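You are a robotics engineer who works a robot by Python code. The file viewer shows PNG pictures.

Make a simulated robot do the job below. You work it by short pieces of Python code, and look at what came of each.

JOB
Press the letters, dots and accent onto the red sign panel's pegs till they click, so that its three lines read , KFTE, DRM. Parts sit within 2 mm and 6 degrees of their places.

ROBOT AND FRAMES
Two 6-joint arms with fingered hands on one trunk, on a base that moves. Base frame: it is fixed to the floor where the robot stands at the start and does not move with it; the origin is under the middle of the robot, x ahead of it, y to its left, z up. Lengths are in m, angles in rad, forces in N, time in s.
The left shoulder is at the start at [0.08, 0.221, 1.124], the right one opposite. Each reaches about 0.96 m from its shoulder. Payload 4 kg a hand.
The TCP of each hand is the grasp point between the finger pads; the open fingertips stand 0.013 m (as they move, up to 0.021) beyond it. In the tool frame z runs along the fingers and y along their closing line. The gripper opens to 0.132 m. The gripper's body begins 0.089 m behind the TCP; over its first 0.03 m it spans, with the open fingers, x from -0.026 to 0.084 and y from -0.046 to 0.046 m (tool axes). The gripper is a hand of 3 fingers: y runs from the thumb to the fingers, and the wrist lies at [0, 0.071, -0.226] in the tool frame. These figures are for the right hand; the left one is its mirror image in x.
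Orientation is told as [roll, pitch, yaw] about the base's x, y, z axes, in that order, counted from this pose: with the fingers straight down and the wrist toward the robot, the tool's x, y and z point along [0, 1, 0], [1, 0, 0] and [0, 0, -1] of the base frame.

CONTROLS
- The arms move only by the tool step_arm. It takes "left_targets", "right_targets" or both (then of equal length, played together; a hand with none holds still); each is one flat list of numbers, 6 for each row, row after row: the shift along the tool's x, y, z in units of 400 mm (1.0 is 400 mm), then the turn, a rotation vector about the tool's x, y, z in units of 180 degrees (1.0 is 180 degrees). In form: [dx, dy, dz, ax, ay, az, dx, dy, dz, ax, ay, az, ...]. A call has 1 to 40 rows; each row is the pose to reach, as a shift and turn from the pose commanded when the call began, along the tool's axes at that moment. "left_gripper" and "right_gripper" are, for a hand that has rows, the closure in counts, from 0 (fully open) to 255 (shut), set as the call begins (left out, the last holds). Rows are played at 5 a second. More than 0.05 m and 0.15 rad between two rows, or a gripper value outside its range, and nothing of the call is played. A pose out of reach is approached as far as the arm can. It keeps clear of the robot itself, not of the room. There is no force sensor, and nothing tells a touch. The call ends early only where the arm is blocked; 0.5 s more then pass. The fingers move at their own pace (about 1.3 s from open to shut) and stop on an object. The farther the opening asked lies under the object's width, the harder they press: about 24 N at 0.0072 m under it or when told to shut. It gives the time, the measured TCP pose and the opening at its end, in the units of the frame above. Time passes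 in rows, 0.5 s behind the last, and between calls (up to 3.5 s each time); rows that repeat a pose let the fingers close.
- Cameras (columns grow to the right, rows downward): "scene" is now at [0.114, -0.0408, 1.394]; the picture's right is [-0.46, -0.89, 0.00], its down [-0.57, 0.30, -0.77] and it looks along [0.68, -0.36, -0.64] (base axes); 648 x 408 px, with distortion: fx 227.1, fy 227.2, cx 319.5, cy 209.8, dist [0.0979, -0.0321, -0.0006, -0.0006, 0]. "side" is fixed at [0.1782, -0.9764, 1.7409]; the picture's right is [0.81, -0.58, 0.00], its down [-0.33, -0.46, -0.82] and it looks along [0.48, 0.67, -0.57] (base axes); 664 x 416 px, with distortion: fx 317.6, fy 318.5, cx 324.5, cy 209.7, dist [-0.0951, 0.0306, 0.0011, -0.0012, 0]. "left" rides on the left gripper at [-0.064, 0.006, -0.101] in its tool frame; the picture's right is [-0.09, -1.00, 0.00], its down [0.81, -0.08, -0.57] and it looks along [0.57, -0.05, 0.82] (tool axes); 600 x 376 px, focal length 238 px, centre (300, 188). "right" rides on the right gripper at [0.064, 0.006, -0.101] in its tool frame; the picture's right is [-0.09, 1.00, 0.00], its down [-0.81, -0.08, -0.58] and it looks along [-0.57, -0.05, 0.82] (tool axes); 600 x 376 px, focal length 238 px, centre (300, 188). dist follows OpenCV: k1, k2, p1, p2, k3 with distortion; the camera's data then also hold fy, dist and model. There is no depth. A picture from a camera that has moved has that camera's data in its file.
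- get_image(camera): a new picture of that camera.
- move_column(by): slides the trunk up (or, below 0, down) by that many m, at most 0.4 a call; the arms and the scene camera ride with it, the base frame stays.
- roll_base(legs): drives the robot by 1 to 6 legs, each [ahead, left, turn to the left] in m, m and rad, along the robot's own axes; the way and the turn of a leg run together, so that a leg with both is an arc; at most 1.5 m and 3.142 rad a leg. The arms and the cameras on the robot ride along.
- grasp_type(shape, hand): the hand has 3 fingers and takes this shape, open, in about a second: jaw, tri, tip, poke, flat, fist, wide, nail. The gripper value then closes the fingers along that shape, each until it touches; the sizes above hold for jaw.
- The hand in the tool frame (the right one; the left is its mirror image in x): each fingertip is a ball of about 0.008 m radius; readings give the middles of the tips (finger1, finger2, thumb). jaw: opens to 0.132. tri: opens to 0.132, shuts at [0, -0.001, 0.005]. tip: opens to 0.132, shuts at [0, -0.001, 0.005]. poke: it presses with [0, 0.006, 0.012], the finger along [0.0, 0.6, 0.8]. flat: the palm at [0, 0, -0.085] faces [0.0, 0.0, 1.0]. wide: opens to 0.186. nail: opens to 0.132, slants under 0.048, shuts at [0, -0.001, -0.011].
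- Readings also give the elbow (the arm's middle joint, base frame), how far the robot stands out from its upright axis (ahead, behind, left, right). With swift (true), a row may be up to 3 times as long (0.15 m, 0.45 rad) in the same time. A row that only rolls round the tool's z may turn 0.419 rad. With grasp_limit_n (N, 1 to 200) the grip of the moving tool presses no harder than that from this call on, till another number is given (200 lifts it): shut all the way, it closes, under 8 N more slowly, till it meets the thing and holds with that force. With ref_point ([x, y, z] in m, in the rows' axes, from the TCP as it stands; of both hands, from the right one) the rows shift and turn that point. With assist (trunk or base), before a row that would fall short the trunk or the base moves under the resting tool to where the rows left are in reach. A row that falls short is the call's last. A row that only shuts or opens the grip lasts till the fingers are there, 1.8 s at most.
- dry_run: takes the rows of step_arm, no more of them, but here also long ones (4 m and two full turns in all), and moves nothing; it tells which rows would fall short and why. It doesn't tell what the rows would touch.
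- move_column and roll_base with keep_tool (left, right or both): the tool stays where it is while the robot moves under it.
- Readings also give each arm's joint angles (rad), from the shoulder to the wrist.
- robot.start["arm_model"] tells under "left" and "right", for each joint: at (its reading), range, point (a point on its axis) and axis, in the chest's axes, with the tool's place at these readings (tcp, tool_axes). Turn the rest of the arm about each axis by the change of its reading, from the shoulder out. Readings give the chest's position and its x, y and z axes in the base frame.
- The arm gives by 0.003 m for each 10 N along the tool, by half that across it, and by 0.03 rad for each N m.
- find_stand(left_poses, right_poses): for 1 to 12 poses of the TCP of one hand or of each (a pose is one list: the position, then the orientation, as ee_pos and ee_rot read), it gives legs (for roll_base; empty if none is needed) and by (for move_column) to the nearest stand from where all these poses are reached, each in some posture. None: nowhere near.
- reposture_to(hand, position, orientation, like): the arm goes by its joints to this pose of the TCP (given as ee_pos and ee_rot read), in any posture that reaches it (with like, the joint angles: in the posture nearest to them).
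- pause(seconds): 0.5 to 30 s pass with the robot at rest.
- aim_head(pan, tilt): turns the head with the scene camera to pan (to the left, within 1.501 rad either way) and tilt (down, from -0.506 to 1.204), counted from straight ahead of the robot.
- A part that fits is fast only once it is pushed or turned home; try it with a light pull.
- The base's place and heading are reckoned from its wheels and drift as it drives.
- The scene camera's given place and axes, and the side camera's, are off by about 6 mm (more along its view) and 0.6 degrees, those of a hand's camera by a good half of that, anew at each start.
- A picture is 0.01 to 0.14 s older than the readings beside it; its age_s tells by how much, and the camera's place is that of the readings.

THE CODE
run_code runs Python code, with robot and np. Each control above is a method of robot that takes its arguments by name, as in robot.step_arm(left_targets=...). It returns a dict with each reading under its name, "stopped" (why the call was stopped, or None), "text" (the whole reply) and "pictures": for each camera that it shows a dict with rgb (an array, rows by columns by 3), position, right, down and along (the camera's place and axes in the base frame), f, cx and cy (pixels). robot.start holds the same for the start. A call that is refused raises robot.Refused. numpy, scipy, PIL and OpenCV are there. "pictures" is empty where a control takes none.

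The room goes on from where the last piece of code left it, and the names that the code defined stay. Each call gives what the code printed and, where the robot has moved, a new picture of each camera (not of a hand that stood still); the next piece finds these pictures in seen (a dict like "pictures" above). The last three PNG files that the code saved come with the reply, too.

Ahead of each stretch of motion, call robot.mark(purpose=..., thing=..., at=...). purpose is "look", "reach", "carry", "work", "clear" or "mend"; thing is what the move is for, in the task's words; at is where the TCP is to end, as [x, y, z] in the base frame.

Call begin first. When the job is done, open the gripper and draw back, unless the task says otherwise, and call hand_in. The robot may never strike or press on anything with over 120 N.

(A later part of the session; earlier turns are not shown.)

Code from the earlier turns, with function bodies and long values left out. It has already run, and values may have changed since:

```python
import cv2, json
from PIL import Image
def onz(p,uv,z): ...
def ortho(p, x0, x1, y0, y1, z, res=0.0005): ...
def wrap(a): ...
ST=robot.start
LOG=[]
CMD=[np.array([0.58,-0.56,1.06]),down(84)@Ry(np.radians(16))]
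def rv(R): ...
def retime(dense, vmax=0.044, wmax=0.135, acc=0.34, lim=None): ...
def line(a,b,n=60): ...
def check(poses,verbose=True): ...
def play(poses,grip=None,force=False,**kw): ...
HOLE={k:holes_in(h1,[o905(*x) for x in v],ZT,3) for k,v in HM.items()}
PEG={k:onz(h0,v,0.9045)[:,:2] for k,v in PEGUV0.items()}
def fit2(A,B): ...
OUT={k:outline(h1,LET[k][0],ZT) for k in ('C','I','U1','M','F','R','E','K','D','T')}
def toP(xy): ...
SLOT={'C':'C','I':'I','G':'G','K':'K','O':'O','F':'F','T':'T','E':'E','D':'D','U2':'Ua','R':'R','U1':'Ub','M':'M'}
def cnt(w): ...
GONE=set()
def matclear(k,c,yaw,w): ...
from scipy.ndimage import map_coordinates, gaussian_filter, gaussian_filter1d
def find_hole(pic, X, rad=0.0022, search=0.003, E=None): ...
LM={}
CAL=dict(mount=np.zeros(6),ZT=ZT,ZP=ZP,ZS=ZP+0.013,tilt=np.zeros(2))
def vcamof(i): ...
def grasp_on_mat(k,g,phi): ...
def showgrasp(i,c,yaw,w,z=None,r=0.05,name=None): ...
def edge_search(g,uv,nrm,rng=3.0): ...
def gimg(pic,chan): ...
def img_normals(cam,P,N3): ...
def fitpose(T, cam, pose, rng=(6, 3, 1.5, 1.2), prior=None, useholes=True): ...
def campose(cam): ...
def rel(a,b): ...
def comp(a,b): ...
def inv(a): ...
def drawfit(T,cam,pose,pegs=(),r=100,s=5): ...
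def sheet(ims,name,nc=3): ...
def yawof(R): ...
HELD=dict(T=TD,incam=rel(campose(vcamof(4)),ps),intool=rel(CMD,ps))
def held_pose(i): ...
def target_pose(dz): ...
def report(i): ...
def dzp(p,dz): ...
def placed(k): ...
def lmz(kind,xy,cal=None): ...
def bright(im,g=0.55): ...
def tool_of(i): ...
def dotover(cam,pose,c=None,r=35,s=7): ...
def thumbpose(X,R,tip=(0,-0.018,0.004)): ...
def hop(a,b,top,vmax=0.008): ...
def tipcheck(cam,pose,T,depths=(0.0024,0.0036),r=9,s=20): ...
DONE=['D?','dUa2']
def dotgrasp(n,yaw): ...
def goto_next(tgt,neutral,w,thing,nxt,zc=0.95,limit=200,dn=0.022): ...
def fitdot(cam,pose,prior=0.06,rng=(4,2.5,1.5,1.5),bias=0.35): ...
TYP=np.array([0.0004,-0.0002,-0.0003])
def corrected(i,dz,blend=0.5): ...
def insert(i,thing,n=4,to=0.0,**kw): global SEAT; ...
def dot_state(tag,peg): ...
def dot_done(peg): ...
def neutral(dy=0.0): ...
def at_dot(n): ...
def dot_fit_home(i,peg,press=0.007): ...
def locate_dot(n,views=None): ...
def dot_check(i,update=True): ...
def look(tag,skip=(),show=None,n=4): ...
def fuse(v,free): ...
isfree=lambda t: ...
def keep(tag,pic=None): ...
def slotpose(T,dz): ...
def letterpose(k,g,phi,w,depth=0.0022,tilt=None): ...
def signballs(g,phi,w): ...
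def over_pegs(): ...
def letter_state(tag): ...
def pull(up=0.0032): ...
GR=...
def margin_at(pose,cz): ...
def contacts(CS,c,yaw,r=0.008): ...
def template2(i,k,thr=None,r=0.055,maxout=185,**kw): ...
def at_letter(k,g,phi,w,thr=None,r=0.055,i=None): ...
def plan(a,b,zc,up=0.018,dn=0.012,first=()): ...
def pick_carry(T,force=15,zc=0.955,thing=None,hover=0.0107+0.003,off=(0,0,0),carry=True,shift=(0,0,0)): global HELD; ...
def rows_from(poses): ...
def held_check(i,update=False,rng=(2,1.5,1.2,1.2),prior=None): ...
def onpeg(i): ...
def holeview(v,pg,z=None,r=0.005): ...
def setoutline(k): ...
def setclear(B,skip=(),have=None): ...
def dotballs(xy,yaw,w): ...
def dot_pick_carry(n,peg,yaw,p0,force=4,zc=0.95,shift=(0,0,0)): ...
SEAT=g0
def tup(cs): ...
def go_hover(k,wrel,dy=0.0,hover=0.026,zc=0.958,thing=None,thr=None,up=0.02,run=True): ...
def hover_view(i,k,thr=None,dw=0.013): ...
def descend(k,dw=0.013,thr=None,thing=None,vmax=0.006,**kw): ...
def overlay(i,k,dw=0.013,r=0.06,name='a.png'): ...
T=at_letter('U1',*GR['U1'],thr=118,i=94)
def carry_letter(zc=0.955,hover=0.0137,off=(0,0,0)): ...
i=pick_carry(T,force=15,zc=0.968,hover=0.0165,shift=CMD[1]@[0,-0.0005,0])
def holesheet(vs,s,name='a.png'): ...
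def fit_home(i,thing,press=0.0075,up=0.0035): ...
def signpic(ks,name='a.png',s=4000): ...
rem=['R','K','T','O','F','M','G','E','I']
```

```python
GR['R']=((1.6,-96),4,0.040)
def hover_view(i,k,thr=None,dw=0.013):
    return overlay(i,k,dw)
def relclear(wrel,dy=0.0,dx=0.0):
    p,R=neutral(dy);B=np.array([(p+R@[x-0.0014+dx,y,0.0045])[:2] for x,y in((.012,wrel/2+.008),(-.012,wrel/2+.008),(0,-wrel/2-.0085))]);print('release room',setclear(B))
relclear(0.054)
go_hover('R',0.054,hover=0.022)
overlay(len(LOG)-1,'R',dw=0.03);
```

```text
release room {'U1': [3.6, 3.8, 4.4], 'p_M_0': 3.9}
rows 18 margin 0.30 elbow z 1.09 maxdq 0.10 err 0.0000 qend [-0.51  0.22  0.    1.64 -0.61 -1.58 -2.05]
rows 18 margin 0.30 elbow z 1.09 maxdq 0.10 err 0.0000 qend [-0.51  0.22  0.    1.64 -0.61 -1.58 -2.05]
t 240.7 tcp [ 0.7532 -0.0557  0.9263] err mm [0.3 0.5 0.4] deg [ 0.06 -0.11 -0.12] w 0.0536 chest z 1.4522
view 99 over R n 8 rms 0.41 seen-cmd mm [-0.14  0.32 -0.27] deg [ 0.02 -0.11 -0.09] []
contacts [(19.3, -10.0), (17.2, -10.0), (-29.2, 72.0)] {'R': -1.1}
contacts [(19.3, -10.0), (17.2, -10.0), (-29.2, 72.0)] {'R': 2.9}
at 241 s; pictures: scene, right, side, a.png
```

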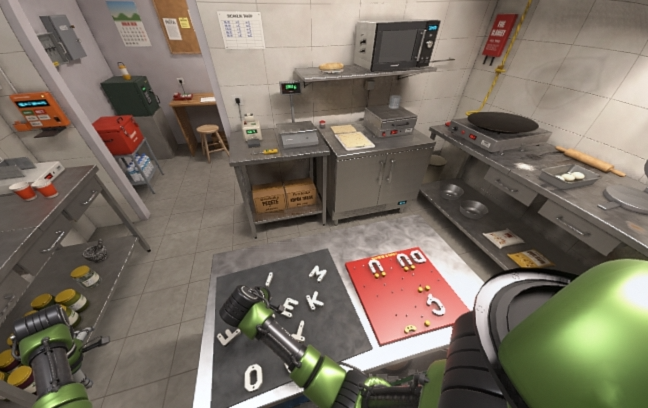

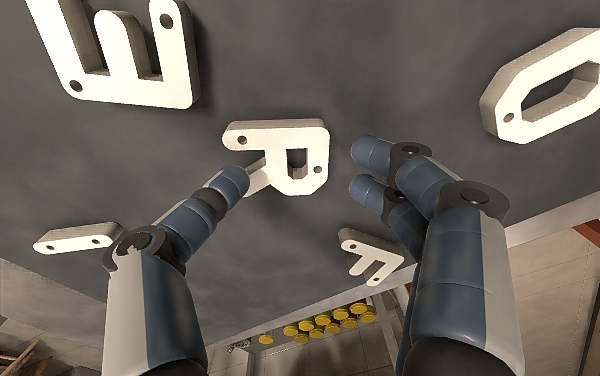

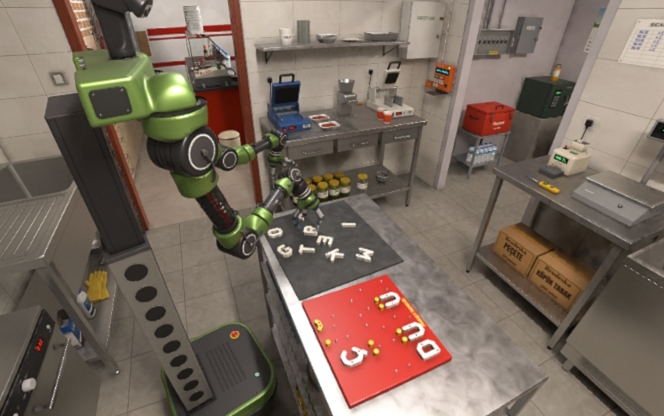

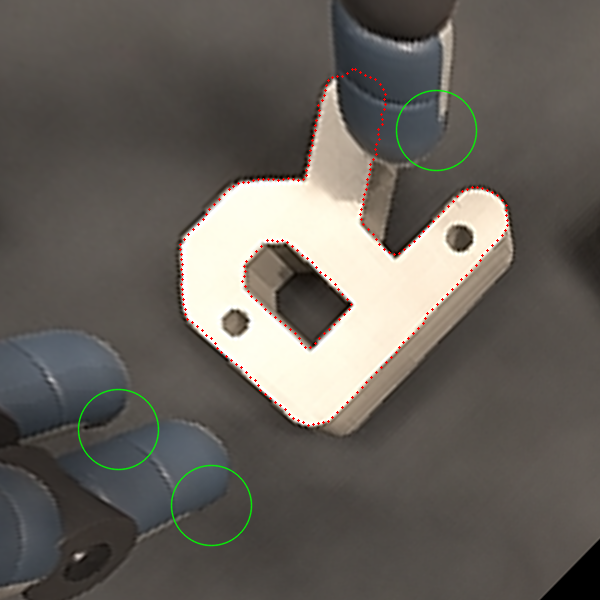

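```python
for ph in (0,2,4):
  for gx in (-1.5,-0.5,0.5,1.5,2.5):
    c,yaw=grasp_on_mat('R',(gx,-97),ph);print(ph,gx,tup(contacts(OUT['R'],c,yaw)),float(matclear('R',c,yaw,0.07)['R']))
```

```text
0 -1.5 [(19.5, 0.0), (19.0, -2.0), (-35.0, -58.0)] 0.3
0 -0.5 [(19.4, -5.0), (19.0, -3.0), (-33.0, -66.0)] 1.1
0 0.5 [(19.3, -12.0), (18.9, 9.0), (-29.4, -87.0)] 2.0
0 1.5 [(19.3, 10.0), (19.1, 7.0), (-23.0, 60.0)] 2.9
0 2.5 [(19.5, 3.0), (19.2, 5.0), (-25.0, 73.0)] 3.8
2 -1.5 [(19.9, 5.0), (18.6, -23.0), (-32.0, -68.0)] 1.5
2 -0.5 [(19.9, -2.0), (18.6, -5.0), (-23.3, -85.0)] 2.4
2 0.5 [(19.9, -7.0), (18.6, -6.0), (-23.2, 61.0)] 3.3
2 1.5 [(19.7, -14.0), (18.5, 6.0), (-25.5, 71.0)] 4.2
2 2.5 [(19.8, 8.0), (18.7, 9.0), (-27.4, 55.0)] 4.0
4 -1.5 [(20.1, 10.0), (18.6, -18.0), (-22.4, -83.0)] 2.8
4 -0.5 [(20.3, 3.0), (18.2, 0.0), (-23.4, 62.0)] 3.8
4 0.5 [(20.4, -4.0), (18.2, -5.0), (-26.0, 70.0)] 4.4
4 1.5 [(20.4, -9.0), (18.2, -8.0), (-27.8, 54.0)] 3.6
4 2.5 [(20.2, -16.0), (18.2, 4.0), (-29.9, 58.0)] 2.7
at 241 s; pictures: none, as the robot has not moved
```

```python
GR['R']=((0.1,-97),2,0.040)
T=descend('R',dw=0.031)
```

```text
rows 6 margin 0.43 elbow z 1.09 maxdq 0.02 err 0.0000 qend [-0.5   0.2   0.    1.59 -0.61 -1.54 -1.99]
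t 242.2 tcp [ 0.7524 -0.0578  0.9043] err mm [-0.1  0.2  0.4] deg [-0.2   0.03 -0.2 ] w 0.0703 chest z 1.4522
view 100 at_R n 6 rms 0.26 seen-cmd mm [ 0.18 -0.49  1.09] deg [-0.12  0.05 -0.07] []
grasp centre in tool [-1.7  0.2] yaw err 0.1 edge pts 287
contacts [(20.1, 2.0), (19.0, 0.0), (-20.7, 62.0)]
at 242 s; pictures: scene, right, side, a.png
```

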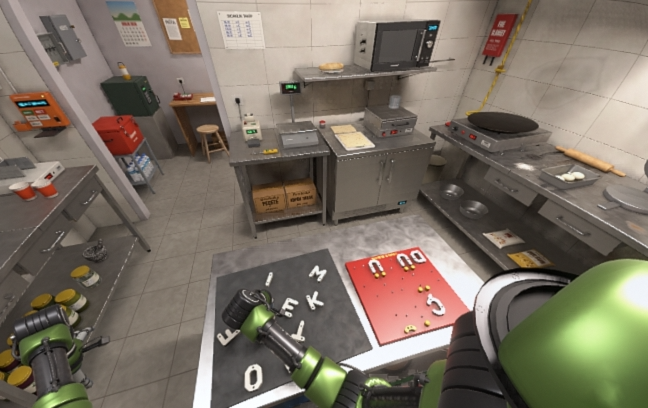

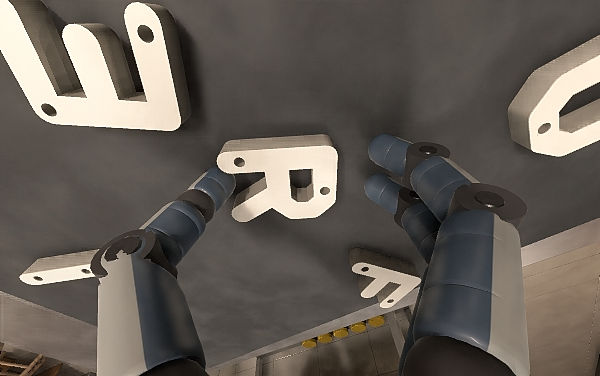

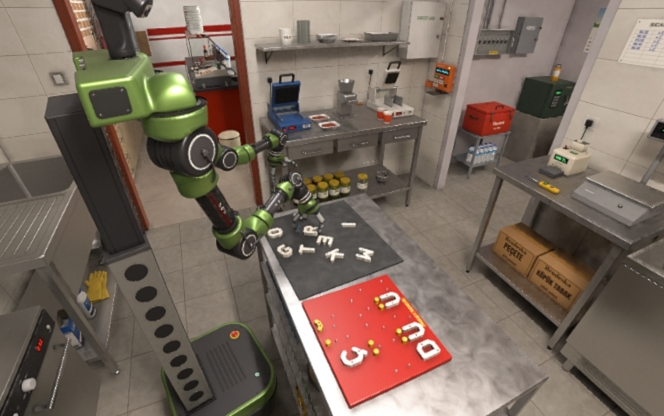

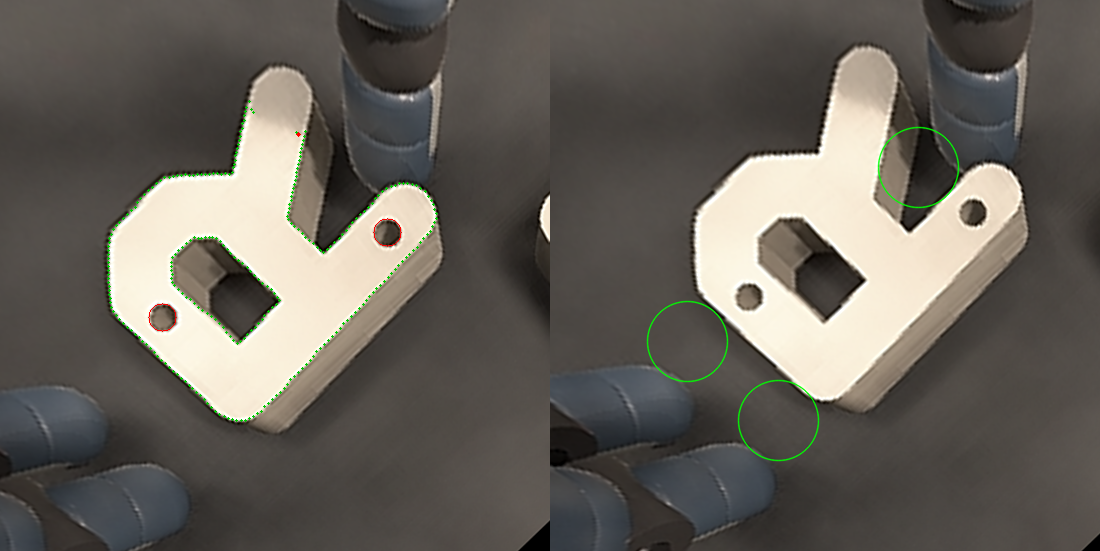

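```python
T=at_letter('R',*GR['R'],thr=172,i=100)
i=pick_carry(T,force=15,zc=0.97,hover=0.0145)
p,R=tool_of(i);B=np.array([(p+R@(np.array(t)+[-0.0014,0,0]))[:2] for t in ST['right_fingertips']]);print(setclear(B,skip=('R',)))
```

```text
grasp centre in tool [-1.7  0.2] yaw err 0.1 edge pts 300
contacts [(20.3, 3.0), (19.2, -1.0), (-21.1, 62.0)]
rows 1 margin 0.47 elbow z 1.09 maxdq 0.01 err 0.0000 qend [-0.5   0.2   0.    1.59 -0.61 -1.54 -1.99]
t 244.1 tcp [ 0.7525 -0.0578  0.9044] err mm [-0.   0.2  0.5] deg [-0.11 -0.04 -0.2 ] w 0.0332 chest z 1.4522
[[0.0128, 0.0306, 0.0069], [-0.0125, 0.0297, 0.0062], [0.0005, -0.0245, 0.0048]]
view 101 R gripped n 4 rms 0.25 seen-cmd mm [ 0.33 -0.39  0.82] deg [-0.09 -0.03 -0.07] []
moved [0.38 3.96 0.2 ] [-0.   -0.17  2.12] {'n': 269, 'inl': 239, 'mad': 0.134, 'bias': -0.02, 'holes': 2, 'herr': [[-0.05, -0.01], [0.01, 0.03]]}
lean 44 deg
every row is in reach
right fingertips at the last pose, as now bent (base frame): [[0.705, -0.614, 0.928], [0.709, -0.59, 0.928], [0.761, -0.61, 0.927]]
lowest point on the way [0.941 0.948 0.95  0.949 0.947 0.945 0.942 0.94  0.937 0.935 0.934 0.933 0.932 0.932 0.933 0.933 0.931 0.93  0.93  0.93  0.931 0.933 0.935 0.937 0.94  0.943
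 0.944 0.944 0.946 0.947 0.949 0.95  0.948 0.944 0.931]
rows 40 margin 0.12 elbow z 1.08 maxdq 0.15 err 0.0000 qend [ 0.77  0.39  0.    1.42  0.39 -1.26  2.5 ]
t 253.3 tcp [ 0.7365 -0.6066  0.9328] err mm [-0.8 -0.3 -0.2] deg [0.04 0.15 0.02] w 0.0303 chest z 1.452
[[0.0119, 0.0387, 0.005], [-0.0117, 0.0372, 0.005], [0.0002, -0.0107, 0.0052]]
view 102 R over pegs n 11 rms 0.59 seen-cmd mm [-0.12 -1.26 -0.87] deg [0.08 0.05 0.11] []
in hand: holes moved (tool xy, mm) [None, None] | fit shift [-0.11  0.43 -0.65] deg [-0.8  -1.01 -0.9 ] {'n': 74, 'inl': 55, 'mad': 0.263, 'bias': 0.03, 'holes': 0}
above seat 14.54 mm hole-peg xy mm [[-1.26, -0.97], [-0.76, -0.33]] tilt/yaw deg [1.23 0.68 0.97]
{}
at 253 s; pictures: scene, right, side, a.png
```

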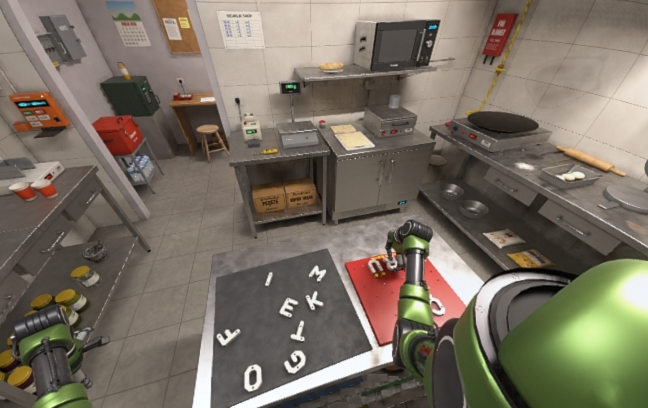

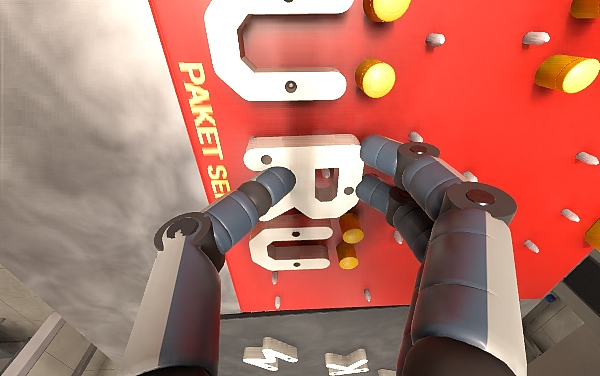

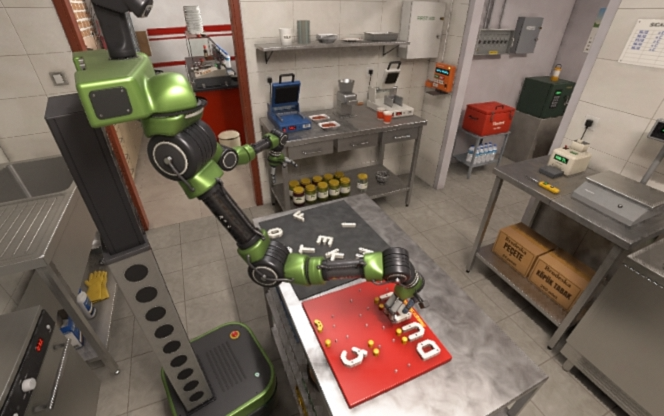

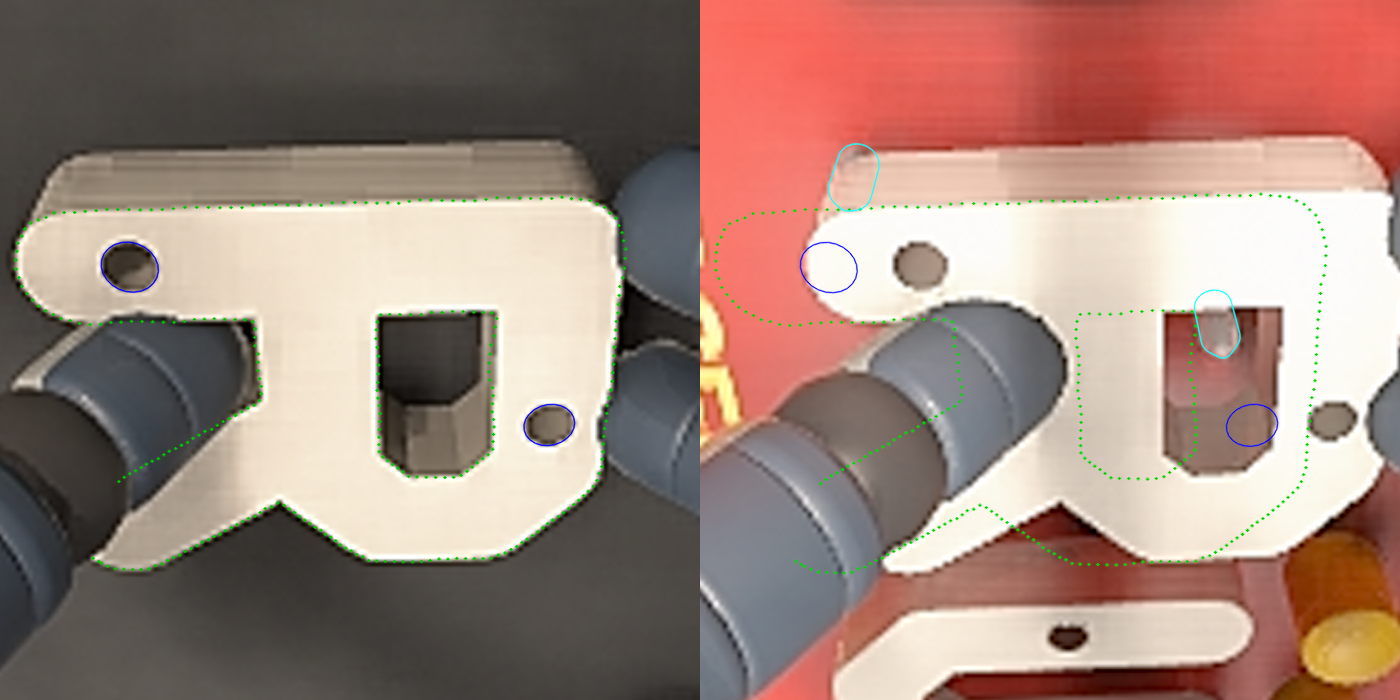

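```python
base=comp(campose(vcamof(101)),rel(campose(vcamof(101)),fitpose(T,vcamof(101),(T['org']+LOG[101]['cmd'][1]@[0,0.004,0],np.eye(3)))[0]))
inc0=rel(campose(vcamof(101)),base)
i2=look('R over pegs',skip=('p_R_',))
ims=[]
for v in (102,i2):
    p0=comp(campose(vcamof(v)),inc0);q0=(p0[0]+CMD[1]@[0,0.009,0],p0[1])
    p1,info=fitpose(T,vcamof(v),q0,prior=(0.003,0.1))
    print(v,np.round(CMD[1].T@(p1[0]-p0[0])*1e3,2),np.round(np.degrees(CMD[1].T@rv(p1[1]@p0[1].T)),2),info)
    ims.append(drawfit(T,vcamof(v),p1,[np.r_[x,CAL['ZP']] for x in PEG['R']],r=70,s=5))
HELD['incam']=rel(campose(vcamof(i2)),p1);report(i2);sheet(ims,'a.png',2)
r=robot.get_image(camera='right');print(r.get('clock'),r.get('right_fingertips'))
```

```text
view 103 R over pegs n 11 rms 0.53 seen-cmd mm [-0.15 -1.2  -0.84] deg [0.06 0.05 0.12] []
102 [-0.74  9.44 -0.32] [ 0.69 -1.03 -0.37] {'n': 237, 'inl': 221, 'mad': 0.128, 'bias': -0.03, 'holes': 2, 'herr': [[0.07, -0.04], [0.01, -0.16]]}
103 [-0.73  9.44 -0.33] [ 0.69 -1.02 -0.38] {'n': 237, 'inl': 222, 'mad': 0.131, 'bias': -0.03, 'holes': 2, 'herr': [[0.09, -0.04], [0.0, -0.16]]}
above seat 14.56 mm hole-peg xy mm [[-9.61, 1.09], [-9.37, 1.4]] tilt/yaw deg [ 1.   -0.79  0.46]
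None None
at 253 s; pictures: a.png
```

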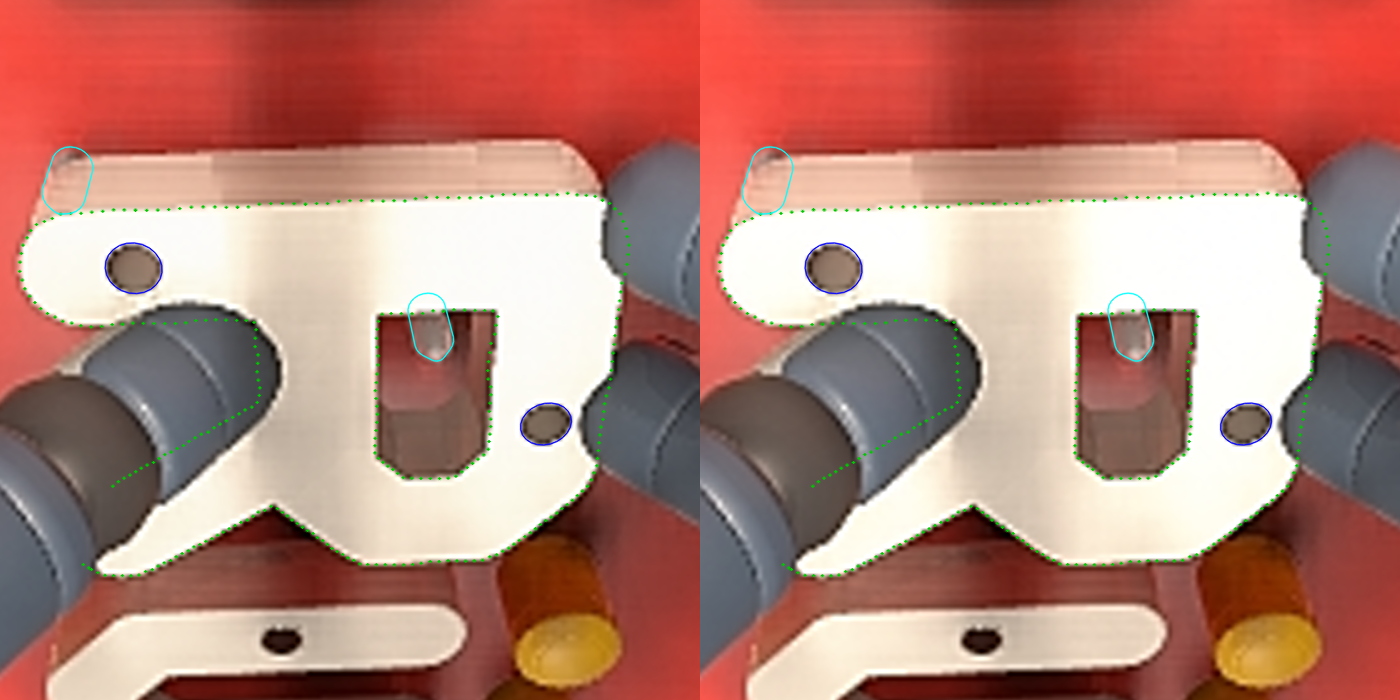

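```python
g1=corrected(i2,0.0133)
robot.mark(purpose='carry',thing='letter R',at=corrected(i2,0)[0].tolist())
play(retime(line(CMD,g1),vmax=0.005,acc=0.8));print(ST['right_fingertips'])
i=over_pegs()
```

```text
rows 4 margin 0.48 elbow z 1.12 maxdq 0.01 err 0.0000 qend [ 0.75  0.4   0.    1.39  0.35 -1.24  2.52]
t 254.5 tcp [ 0.7458 -0.6075  0.931 ] err mm [-1.   0.3 -0.4] deg [0.24 0.17 0.12] w 0.0303 chest z 1.452
[[0.0119, 0.0387, 0.005], [-0.0117, 0.0372, 0.005], [0.0002, -0.0107, 0.0052]]
view 104 R over pegs n 12 rms 0.37 seen-cmd mm [-0.44  0.    0.35] deg [0.28 0.06 0.08] []
in hand: holes moved (tool xy, mm) [([-0.02, -0.05], 0.08, 28), ([-0.09, -0.03], 0.06, 32)] | fit shift [ 0.01  0.   -0.04] deg [0.08 0.05 0.04] {'n': 237, 'inl': 219, 'mad': 0.122, 'bias': -0.03, 'holes': 2}
above seat 14.25 mm hole-peg xy mm [[-0.52, 0.75], [-0.56, 0.71]] tilt/yaw deg [ 0.15 -0.06 -0.07]
at 254 s; pictures: scene, right, side, a.png
```

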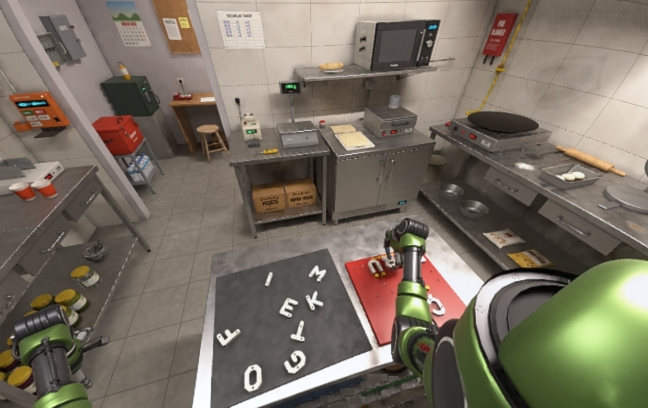

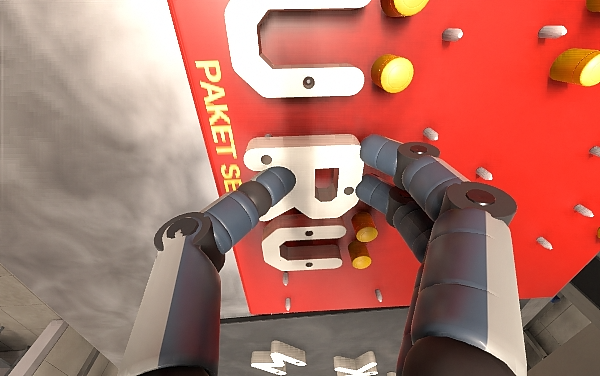

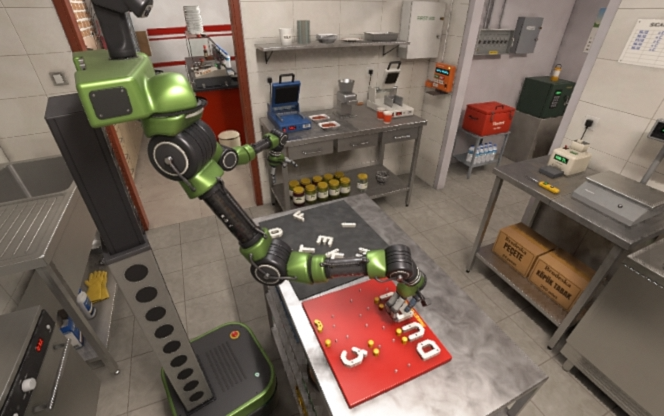

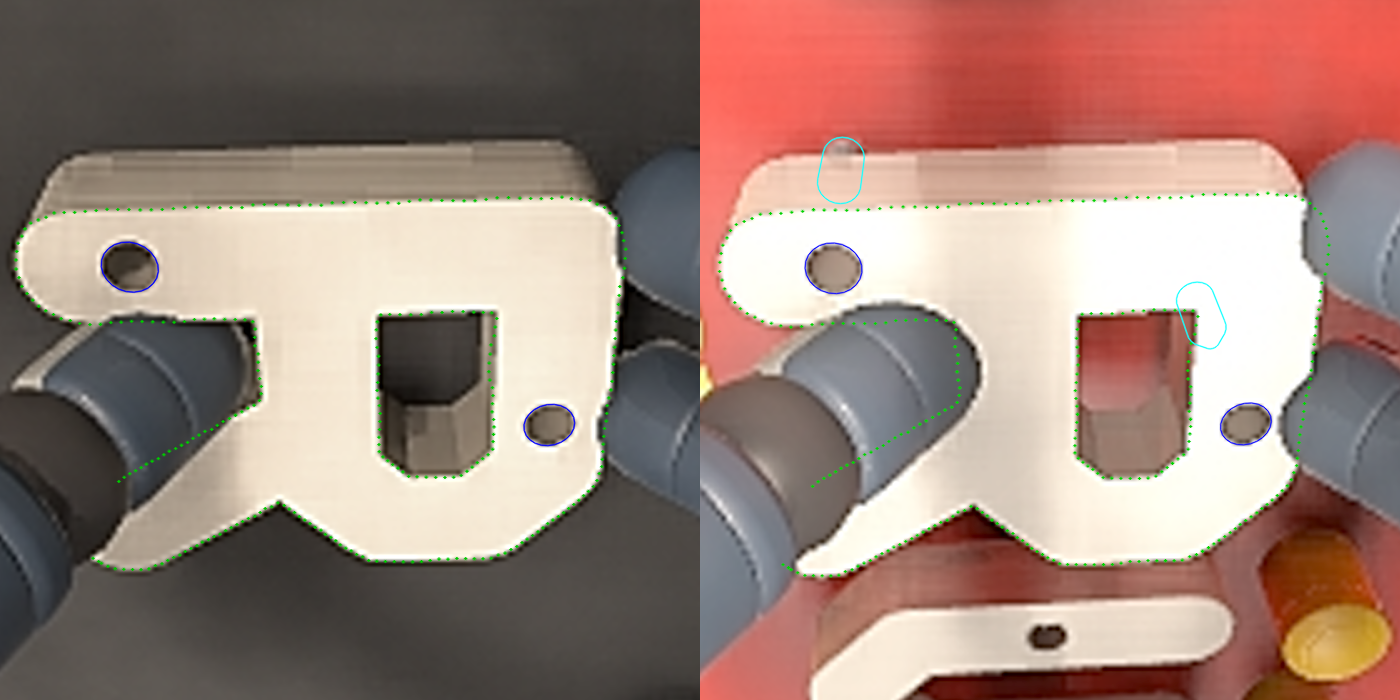

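```python
j=fit_home(i,'letter R');print(ST['right_fingertips'])
```

```text
rows 5 margin 0.49 elbow z 1.12 maxdq 0.02 err 0.0000 qend [ 0.75  0.4   0.    1.35  0.35 -1.21  2.5 ]
t 255.8 tcp [ 0.7466 -0.6091  0.92  ] err mm [-0.3 -0.7  2.2] deg [0.28 0.13 0.06] w 0.0303 chest z 1.4521
lag 2.2 mm
rows 2 margin 0.50 elbow z 1.12 maxdq 0.03 err 0.0000 qend [ 0.75  0.4   0.    1.33  0.36 -1.18  2.49]
t 256.7 tcp [ 0.7474 -0.6087  0.9172] err mm [ 0.5 -0.3  7.2] deg [0.15 0.03 0.06] w 0.0324 chest z 1.4514
view 105 R pressed n 9 rms 0.51 seen-cmd mm [0.61 0.   6.84] deg [ 0.18 -0.09  0.06] []
in hand: holes moved (tool xy, mm) [([-1.04, 0.92], 0.15, 30), ([-0.69, 0.41], 0.07, 32)] | fit shift [ 0.    0.65 -1.28] deg [-0.06 -0.16 -0.05] {'n': 241, 'inl': 223, 'mad': 0.157, 'bias': -0.05, 'holes': 2}
above seat 0.60 mm hole-peg xy mm [[0.12, 0.24], [0.13, 0.25]] tilt/yaw deg [ 0.07 -0.12  0.01]
   hand -0.66 hole tops [np.float64(0.58), np.float64(0.62)]
   hole heights from pegs (h, side) [(0.87, -0.12), (1.12, 0.05)]
rows 3 margin 0.50 elbow z 1.12 maxdq 0.01 err 0.0000 qend [ 0.75  0.41  0.    1.35  0.35 -1.21  2.51]
t 257.8 tcp [ 0.7464 -0.6081  0.9174] err mm [-0.5  0.3 -2.9] deg [ 0.18 -0.15  0.06] w 0.0312 chest z 1.4514
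view 106 R pulled n 9 rms 0.56 seen-cmd mm [-0.09  0.09 -2.38] deg [ 0.29 -0.12  0.07] []
in hand: holes moved (tool xy, mm) [([0.75, -0.87], 0.24, 28), ([0.5, -0.38], 0.09, 32)] | fit shift [-0.05 -0.62  1.08] deg [0.07 0.1  0.02] {'n': 238, 'inl': 221, 'mad': 0.158, 'bias': -0.05, 'holes': 1}
above seat 0.59 mm hole-peg xy mm [[0.1, 0.26], [0.1, 0.27]] tilt/yaw deg [ 0.08 -0.2   0.01]
   hand 0.45 hole tops [np.float64(0.55), np.float64(0.64)]
   hole heights from pegs (h, side) [(0.9, -0.14), (1.14, 0.09)]
[[0.012, 0.0392, 0.0052], [-0.012, 0.0369, 0.0058], [0.0009, -0.0108, 0.0041]]
at 258 s; pictures: scene, right, side, a.png
```

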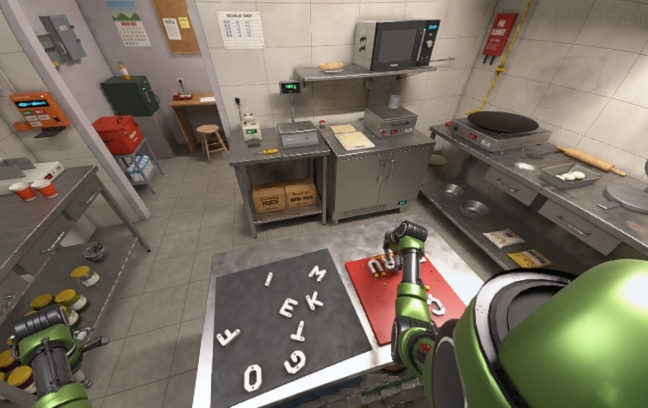

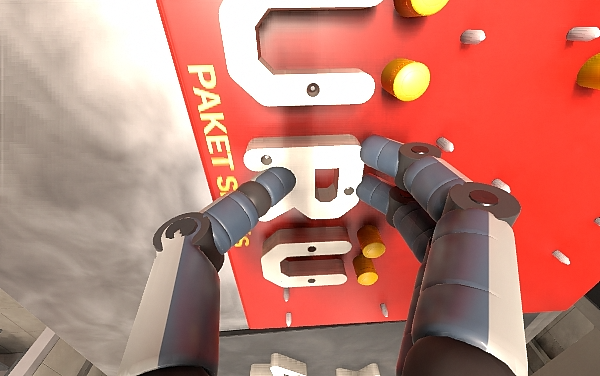

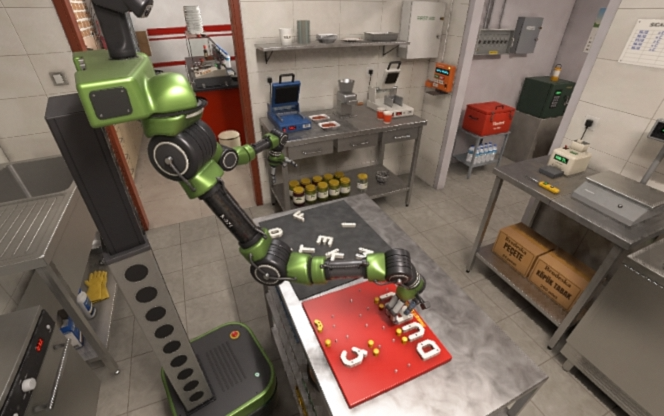

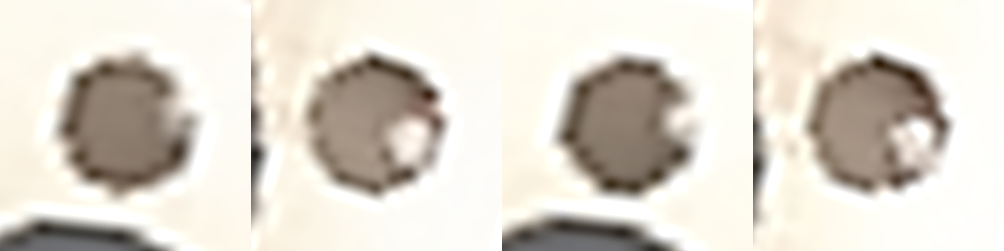

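```python
placed('R');DONE.append('R')
GR['K']=((-127,-8.3),-90,0.041)
def go_direct(k,wrel,dy=0.0,zc=0.958,thing=None,thr=None,up=0.02,**kw2):
    g=letterpose(k,*GR[k],**kw2);c,yaw=grasp_on_mat(k,*GR[k][:2]);mc=matclear(k,c,yaw,wrel);print({a:float(b) for a,b in mc.items()});relclear(wrel,dy)
    if mc and min(mc.values())<2.5: raise RuntimeError('no room')
    nt=neutral(dy);ps,kw=plan(nt,g,zc,up=up,dn=0.024,first=[nt])
    if not check(ps): raise RuntimeError('path')
    if kw:
        t=robot.dry_run(right_targets=rows_from(ps))['text'];print(t[:200])
        if not t.startswith('every row'): raise RuntimeError('dry')
    robot.mark(purpose='reach',thing=thing or 'letter '+k[0],at=g[0].tolist())
    play(ps,grip=cnt(wrel),grasp_limit_n=200,**kw)
    return at_letter(k,*GR[k],thr=thr)
T=go_direct('K',0.072)
```

```text
{'E': 13.7, 'K': 12.4}
release room {'R': [2.2, 4.0, 14.0]}
lean 21 deg
rows 22 margin 0.11 elbow z 1.08 maxdq 0.11 err 0.0000 qend [ 0.15  0.19  0.    1.61  0.68 -1.83  1.61]
rows 22 margin 0.11 elbow z 1.08 maxdq 0.11 err 0.0000 qend [ 0.15  0.19  0.    1.61  0.68 -1.83  1.61]
t 263.1 tcp [ 0.7512 -0.2437  0.9053] err mm [-0.6  0.8  1.4] deg [0.13 0.17 0.02] w 0.0725 chest z 1.4524
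view 107 at_K n 5 rms 0.47 seen-cmd mm [-0.69 -0.24  0.61] deg [0.04 0.14 0.07] []
grasp centre in tool [-0.7 -0.5] yaw err -0.0 edge pts 153
contacts [(18.6, -43.0), None, (-19.6, -21.0)]
at 263 s; pictures: scene, right, side, a.png
```

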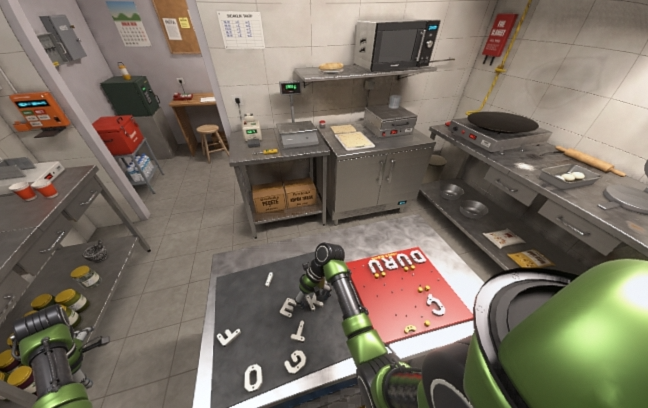

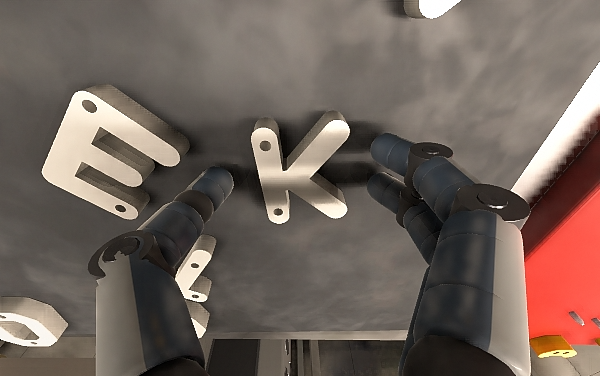

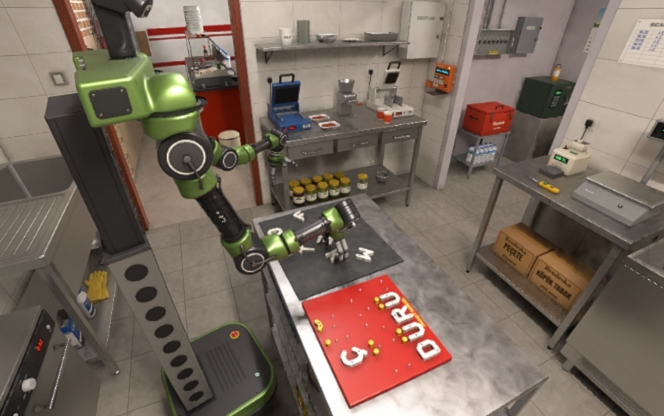

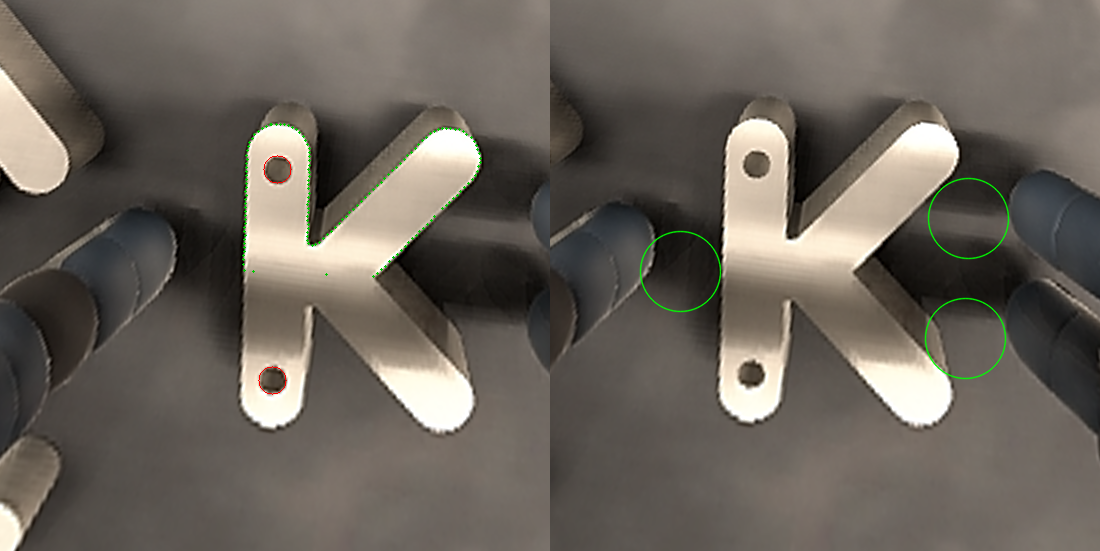

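```python
from scipy.ndimage import median_filter
def template3(i,k,r=0.055,rg=2.0):
    cam=vcamof(i);c=HOLE[k].mean(0);z=lmz('mat',c);res=0.0002;ext=(c[0]-r,c[0]+r,c[1]-r,c[1]+r);o=ortho(cam,*ext,z,res)
    H=np.array([find_hole(cam,[*x,z],0.0027)['X'][:2] for x in HOLE[k]]);th,R,t=fit2(HOLE[k],H)
    px=lambda x:(int((ext[3]-x[1])/res),int((ext[1]-x[0])/res));PP=[];NN=[];CS=[]
    for j,x in enumerate(OUT[k]):
        x=x@R.T+t;L=np.r_[0,np.cumsum(np.linalg.norm(np.diff(np.vstack([x,x[:1]]),axis=0),axis=1))];u=np.arange(0,L[-1],0.0002)
        x=np.c_[np.interp(u,L,np.r_[x[:,0],x[0,0]]),np.interp(u,L,np.r_[x[:,1],x[0,1]])];x=gaussian_filter1d(x,4,axis=0,mode='wrap');CS.append(x)
        xs=gaussian_filter1d(x,5,axis=0,mode='wrap');tt=np.roll(xs,-4,0)-np.roll(xs,4,0);tt/=np.linalg.norm(tt,axis=1,keepdims=True);n=np.c_[tt[:,1],-tt[:,0]]
        area=np.sum(x[:,0]*np.roll(x[:,1],-1)-x[:,1]*np.roll(x[:,0],-1));n*=np.sign(area)*(1 if j==0 else -1)
        P=x[::4];N=n[::4];P3=np.c_[P,np.full(len(P),z)]
        uv,nn=img_normals(cam,P3,(np.c_[N,np.zeros(len(N))],np.array([0,0,1.])));s,gr,ins,ok=edge_search(gimg(cam,0),uv,nn,rg)
        ok&=(gr>12);Q=onz(cam,uv+s[:,None]*nn,z)[:,:2]
        dev=(((np.roll(Q,1,0)+np.roll(Q,-1,0))/2-Q)*N).sum(1);ok&=np.abs(dev)<0.00025
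        PP.append(Q[ok]);NN.append(N[ok])
    P=np.vstack(PP);org=H.mean(0)
    for x in P: cv2.circle(o,px(x),1,(0,200,0),-1)
    for x in H: cv2.circle(o,px(x),14,(255,0,0),1)
    return dict(k=k,P=P-org,N=np.vstack(NN),H=H-org,org=np.r_[org,z],CS=[x-org for x in CS],im=o)
def at_letter(k,g,phi,w,thr=None,r=0.055,i=None):
    i=look('at_'+k) if i is None else i;T=template2(i,k,thr=thr,r=r) if thr else template3(i,k,r);c,yaw=grasp_on_mat(k,g,phi)
    p,R=tool_of(i);e=R.T@(np.r_[c,p[2]]-p)*1e3;print('grasp centre in tool',np.round(e[:2],1),'yaw err %.1f'%np.degrees(wrap(np.radians(yaw)-yawof(R))),'edge pts',len(T['P']))
    mid=(p+R@[-0.0014,-0.0004,0.0044])[:2]
    print('contacts',tup(contacts([T['P']+T['org'][:2]],mid,np.degrees(yawof(R)))))
    sheet([T['im'],showgrasp(i,mid,np.degrees(yawof(R)),w,r=r)],'a.png',2);return T
T=at_letter('K',*GR['K'],i=107)
```

```text
grasp centre in tool [-0.7 -0.5] yaw err -0.0 edge pts 359
contacts [(19.4, -46.0), (20.5, 49.0), (-20.7, 5.0)]
at 263 s; pictures: a.png
```

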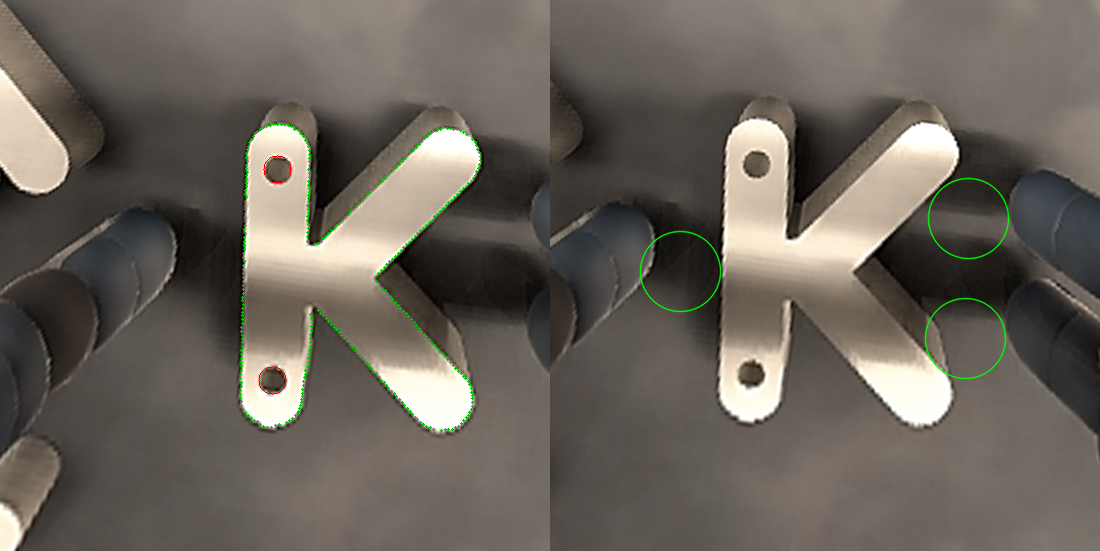

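```python
def pick_carry(T,force=15,zc=0.955,thing=None,hover=0.0107+0.003,off=(0,0,0),carry=True,shift=(0,0,0),hold=0):
    global HELD
    k=T['k'];thing=thing or 'letter '+k[0]
    robot.mark(purpose='reach',thing=thing,at=CMD[0].tolist())
    play([(CMD[0]+np.array(shift),CMD[1].copy())]*(1+hold),grip=255,grasp_limit_n=force);print(ST['right_fingertips'])
    GONE.add(k)
    for j in range(2): LM['m_%s_%d'%(k,j)]['gone']=True
    i=look(k+' gripped');ps,info=fitpose(T,vcamof(i),(T['org'],np.eye(3)))
    print('moved',np.round(CMD[1].T@(ps[0]-T['org'])*1e3,2),np.round(np.degrees(CMD[1].T@rv(ps[1])),2),info)
    HELD=dict(T=T,incam=rel(campose(vcamof(i)),ps),intool=rel(tool_of(i),ps),thing=thing,im=drawfit(T,vcamof(i),ps,r=70,s=5),tips=np.array(ST['right_fingertips']))
    if info['inl']<0.45*len(T['P']) or np.linalg.norm(rv(ps[1])[:2])>0.1: Image.fromarray(HELD['im']).save('a.png');raise RuntimeError('check grasp')
    if carry: return carry_letter(zc,hover,off)
    Image.fromarray(HELD['im']).save('a.png')
def tipclear(i,k):
    p,R=tool_of(i);B=np.array([(p+R@(np.array(t)+[-0.0014,0,0]))[:2] for t in ST['right_fingertips']]);print('tips room',setclear(B,skip=(k,)))
pick_carry(T,force=15,carry=False,hold=3,shift=CMD[1]@[0.0005,0,0])
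```

```text
rows 4 margin 0.18 elbow z 1.09 maxdq 0.02 err 0.0000 qend [ 0.16  0.19  0.    1.61  0.68 -1.83  1.61]
t 265.3 tcp [ 0.7525 -0.2446  0.9032] err mm [ 0.2 -0.1 -0.7] deg [0.13 0.17 0.02] w 0.0364 chest z 1.4524
[[0.0122, 0.0259, 0.0044], [-0.0117, 0.0257, 0.0049], [0.0001, -0.0254, 0.0033]]
view 108 K gripped n 2 rms 0.17 seen-cmd mm [-0.54 -0.76 -0.16] deg [0.04 0.14 0.06] []
moved [ 0.11  2.96 -1.  ] [ 1.2   0.02 -1.1 ] {'n': 219, 'inl': 210, 'mad': 0.092, 'bias': -0.03, 'holes': 2, 'herr': [[-0.05, -0.01], [0.08, -0.02]]}
at 265 s; pictures: scene, right, side, a.png
```

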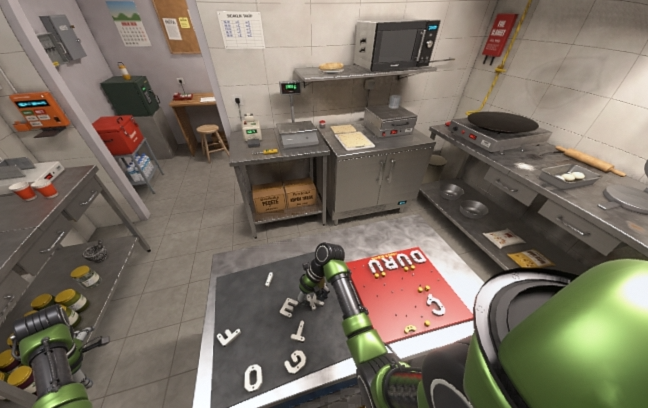

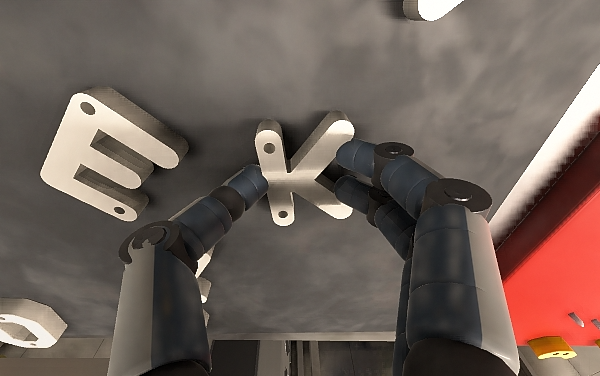

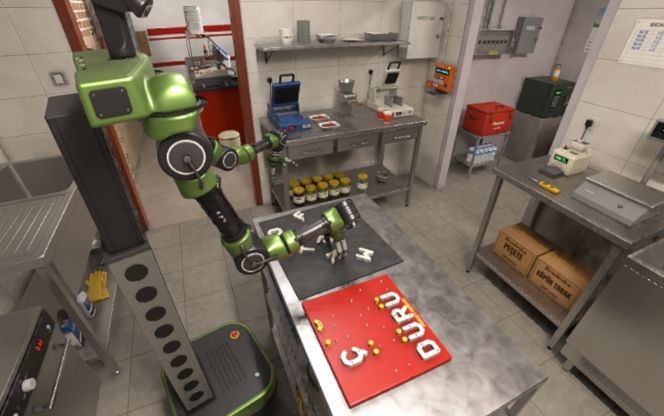

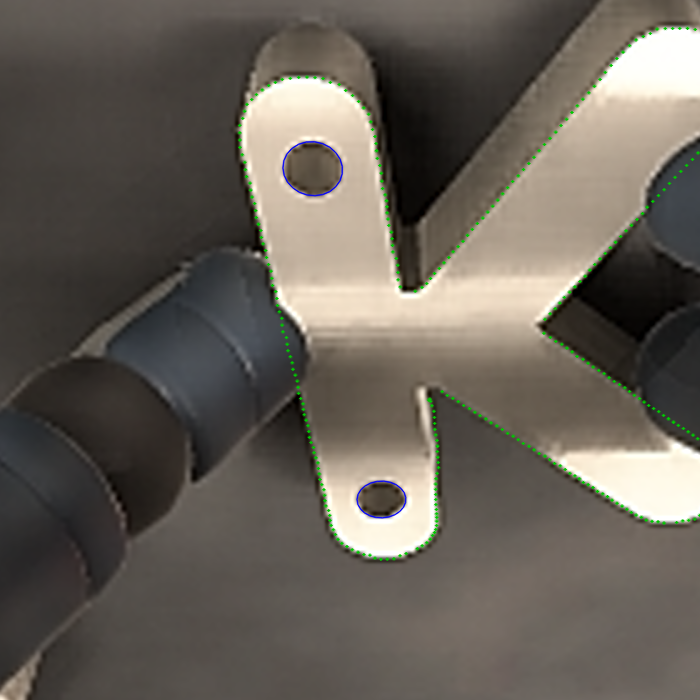

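```python
def over_pegs():
    T=HELD['T'];i=look(T['k']+' over pegs',skip=('p_%s_'%SLOT[T['k']],))
    tips=np.array(ST['right_fingertips']);d=tips-HELD.get('tips',tips);dy=(d[:2,1].mean()+d[2,1])/2
    if abs(dy)>0.001:
        p=held_pose(i);HELD['incam']=rel(campose(vcamof(i)),(p[0]+CMD[1]@[0,dy,0],p[1]));print('grip drifted %.1f mm'%(dy*1e3))
    HELD['tips']=tips
    p=held_check(i,update=True,rng=(4,2,1.5,1.2));report(i);tipclear(i,T['k'])
    sheet([HELD['im'],bright(drawfit(T,vcamof(i),p,[np.r_[x,CAL['ZP']] for x in PEG[SLOT[T['k']]]],r=70,s=5),.75)],'a.png',2);return i
i=carry_letter(zc=0.97,hover=0.0145)
```

```text
lean 92 deg
lowest point on the way [0.937 0.941 0.941 0.94  0.938 0.936 0.935 0.934 0.935 0.936 0.938 0.94  0.943 0.947 0.95  0.95  0.947 0.944 0.941 0.939 0.937 0.935 0.935 0.935 0.935 0.937
 0.938 0.939 0.94  0.941 0.944 0.946 0.947 0.943 0.932]
rows 40 margin 0.10 elbow z 1.08 maxdq 0.24 err 0.0000 qend [ 0.91  0.43  0.    1.34 -0.5  -1.37 -2.24]
t 268.8 tcp [ 0.7196 -0.3611  0.9694] err mm [ 99.6 353.5  38.2] deg [  68.28  -57.42 -110.25] w 0.0359 chest z 1.4517
[[0.0122, 0.0259, 0.0044], [-0.0117, 0.0248, 0.0059], [0.0001, -0.0254, 0.0033]]
view 109 K over pegs n 0 rms 0.00 seen-cmd mm [ 69.88 218.35  35.1 ] deg [  68.76  -57.   -110.11] ['p_O_0']
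in hand: holes moved (tool xy, mm) [([0.02, 0.28], 0.05, 32), ([0.03, 0.49], 0.07, 32)] | fit shift [-0.49  0.44  0.28] deg [0.07 0.08 0.81] {'n': 134, 'inl': 98, 'mad': 0.199, 'bias': 0.07, 'holes': 2}
above seat 40.88 mm hole-peg xy mm [[112.79, 244.45], [55.11, 224.79]] tilt/yaw deg [  68.36  -57.58 -110.76]
tips room {'dUb2': [7.5, 15.8, 27.2], 'p_T_1': 1.9}
at 269 s; pictures: scene, right, side, a.png
```

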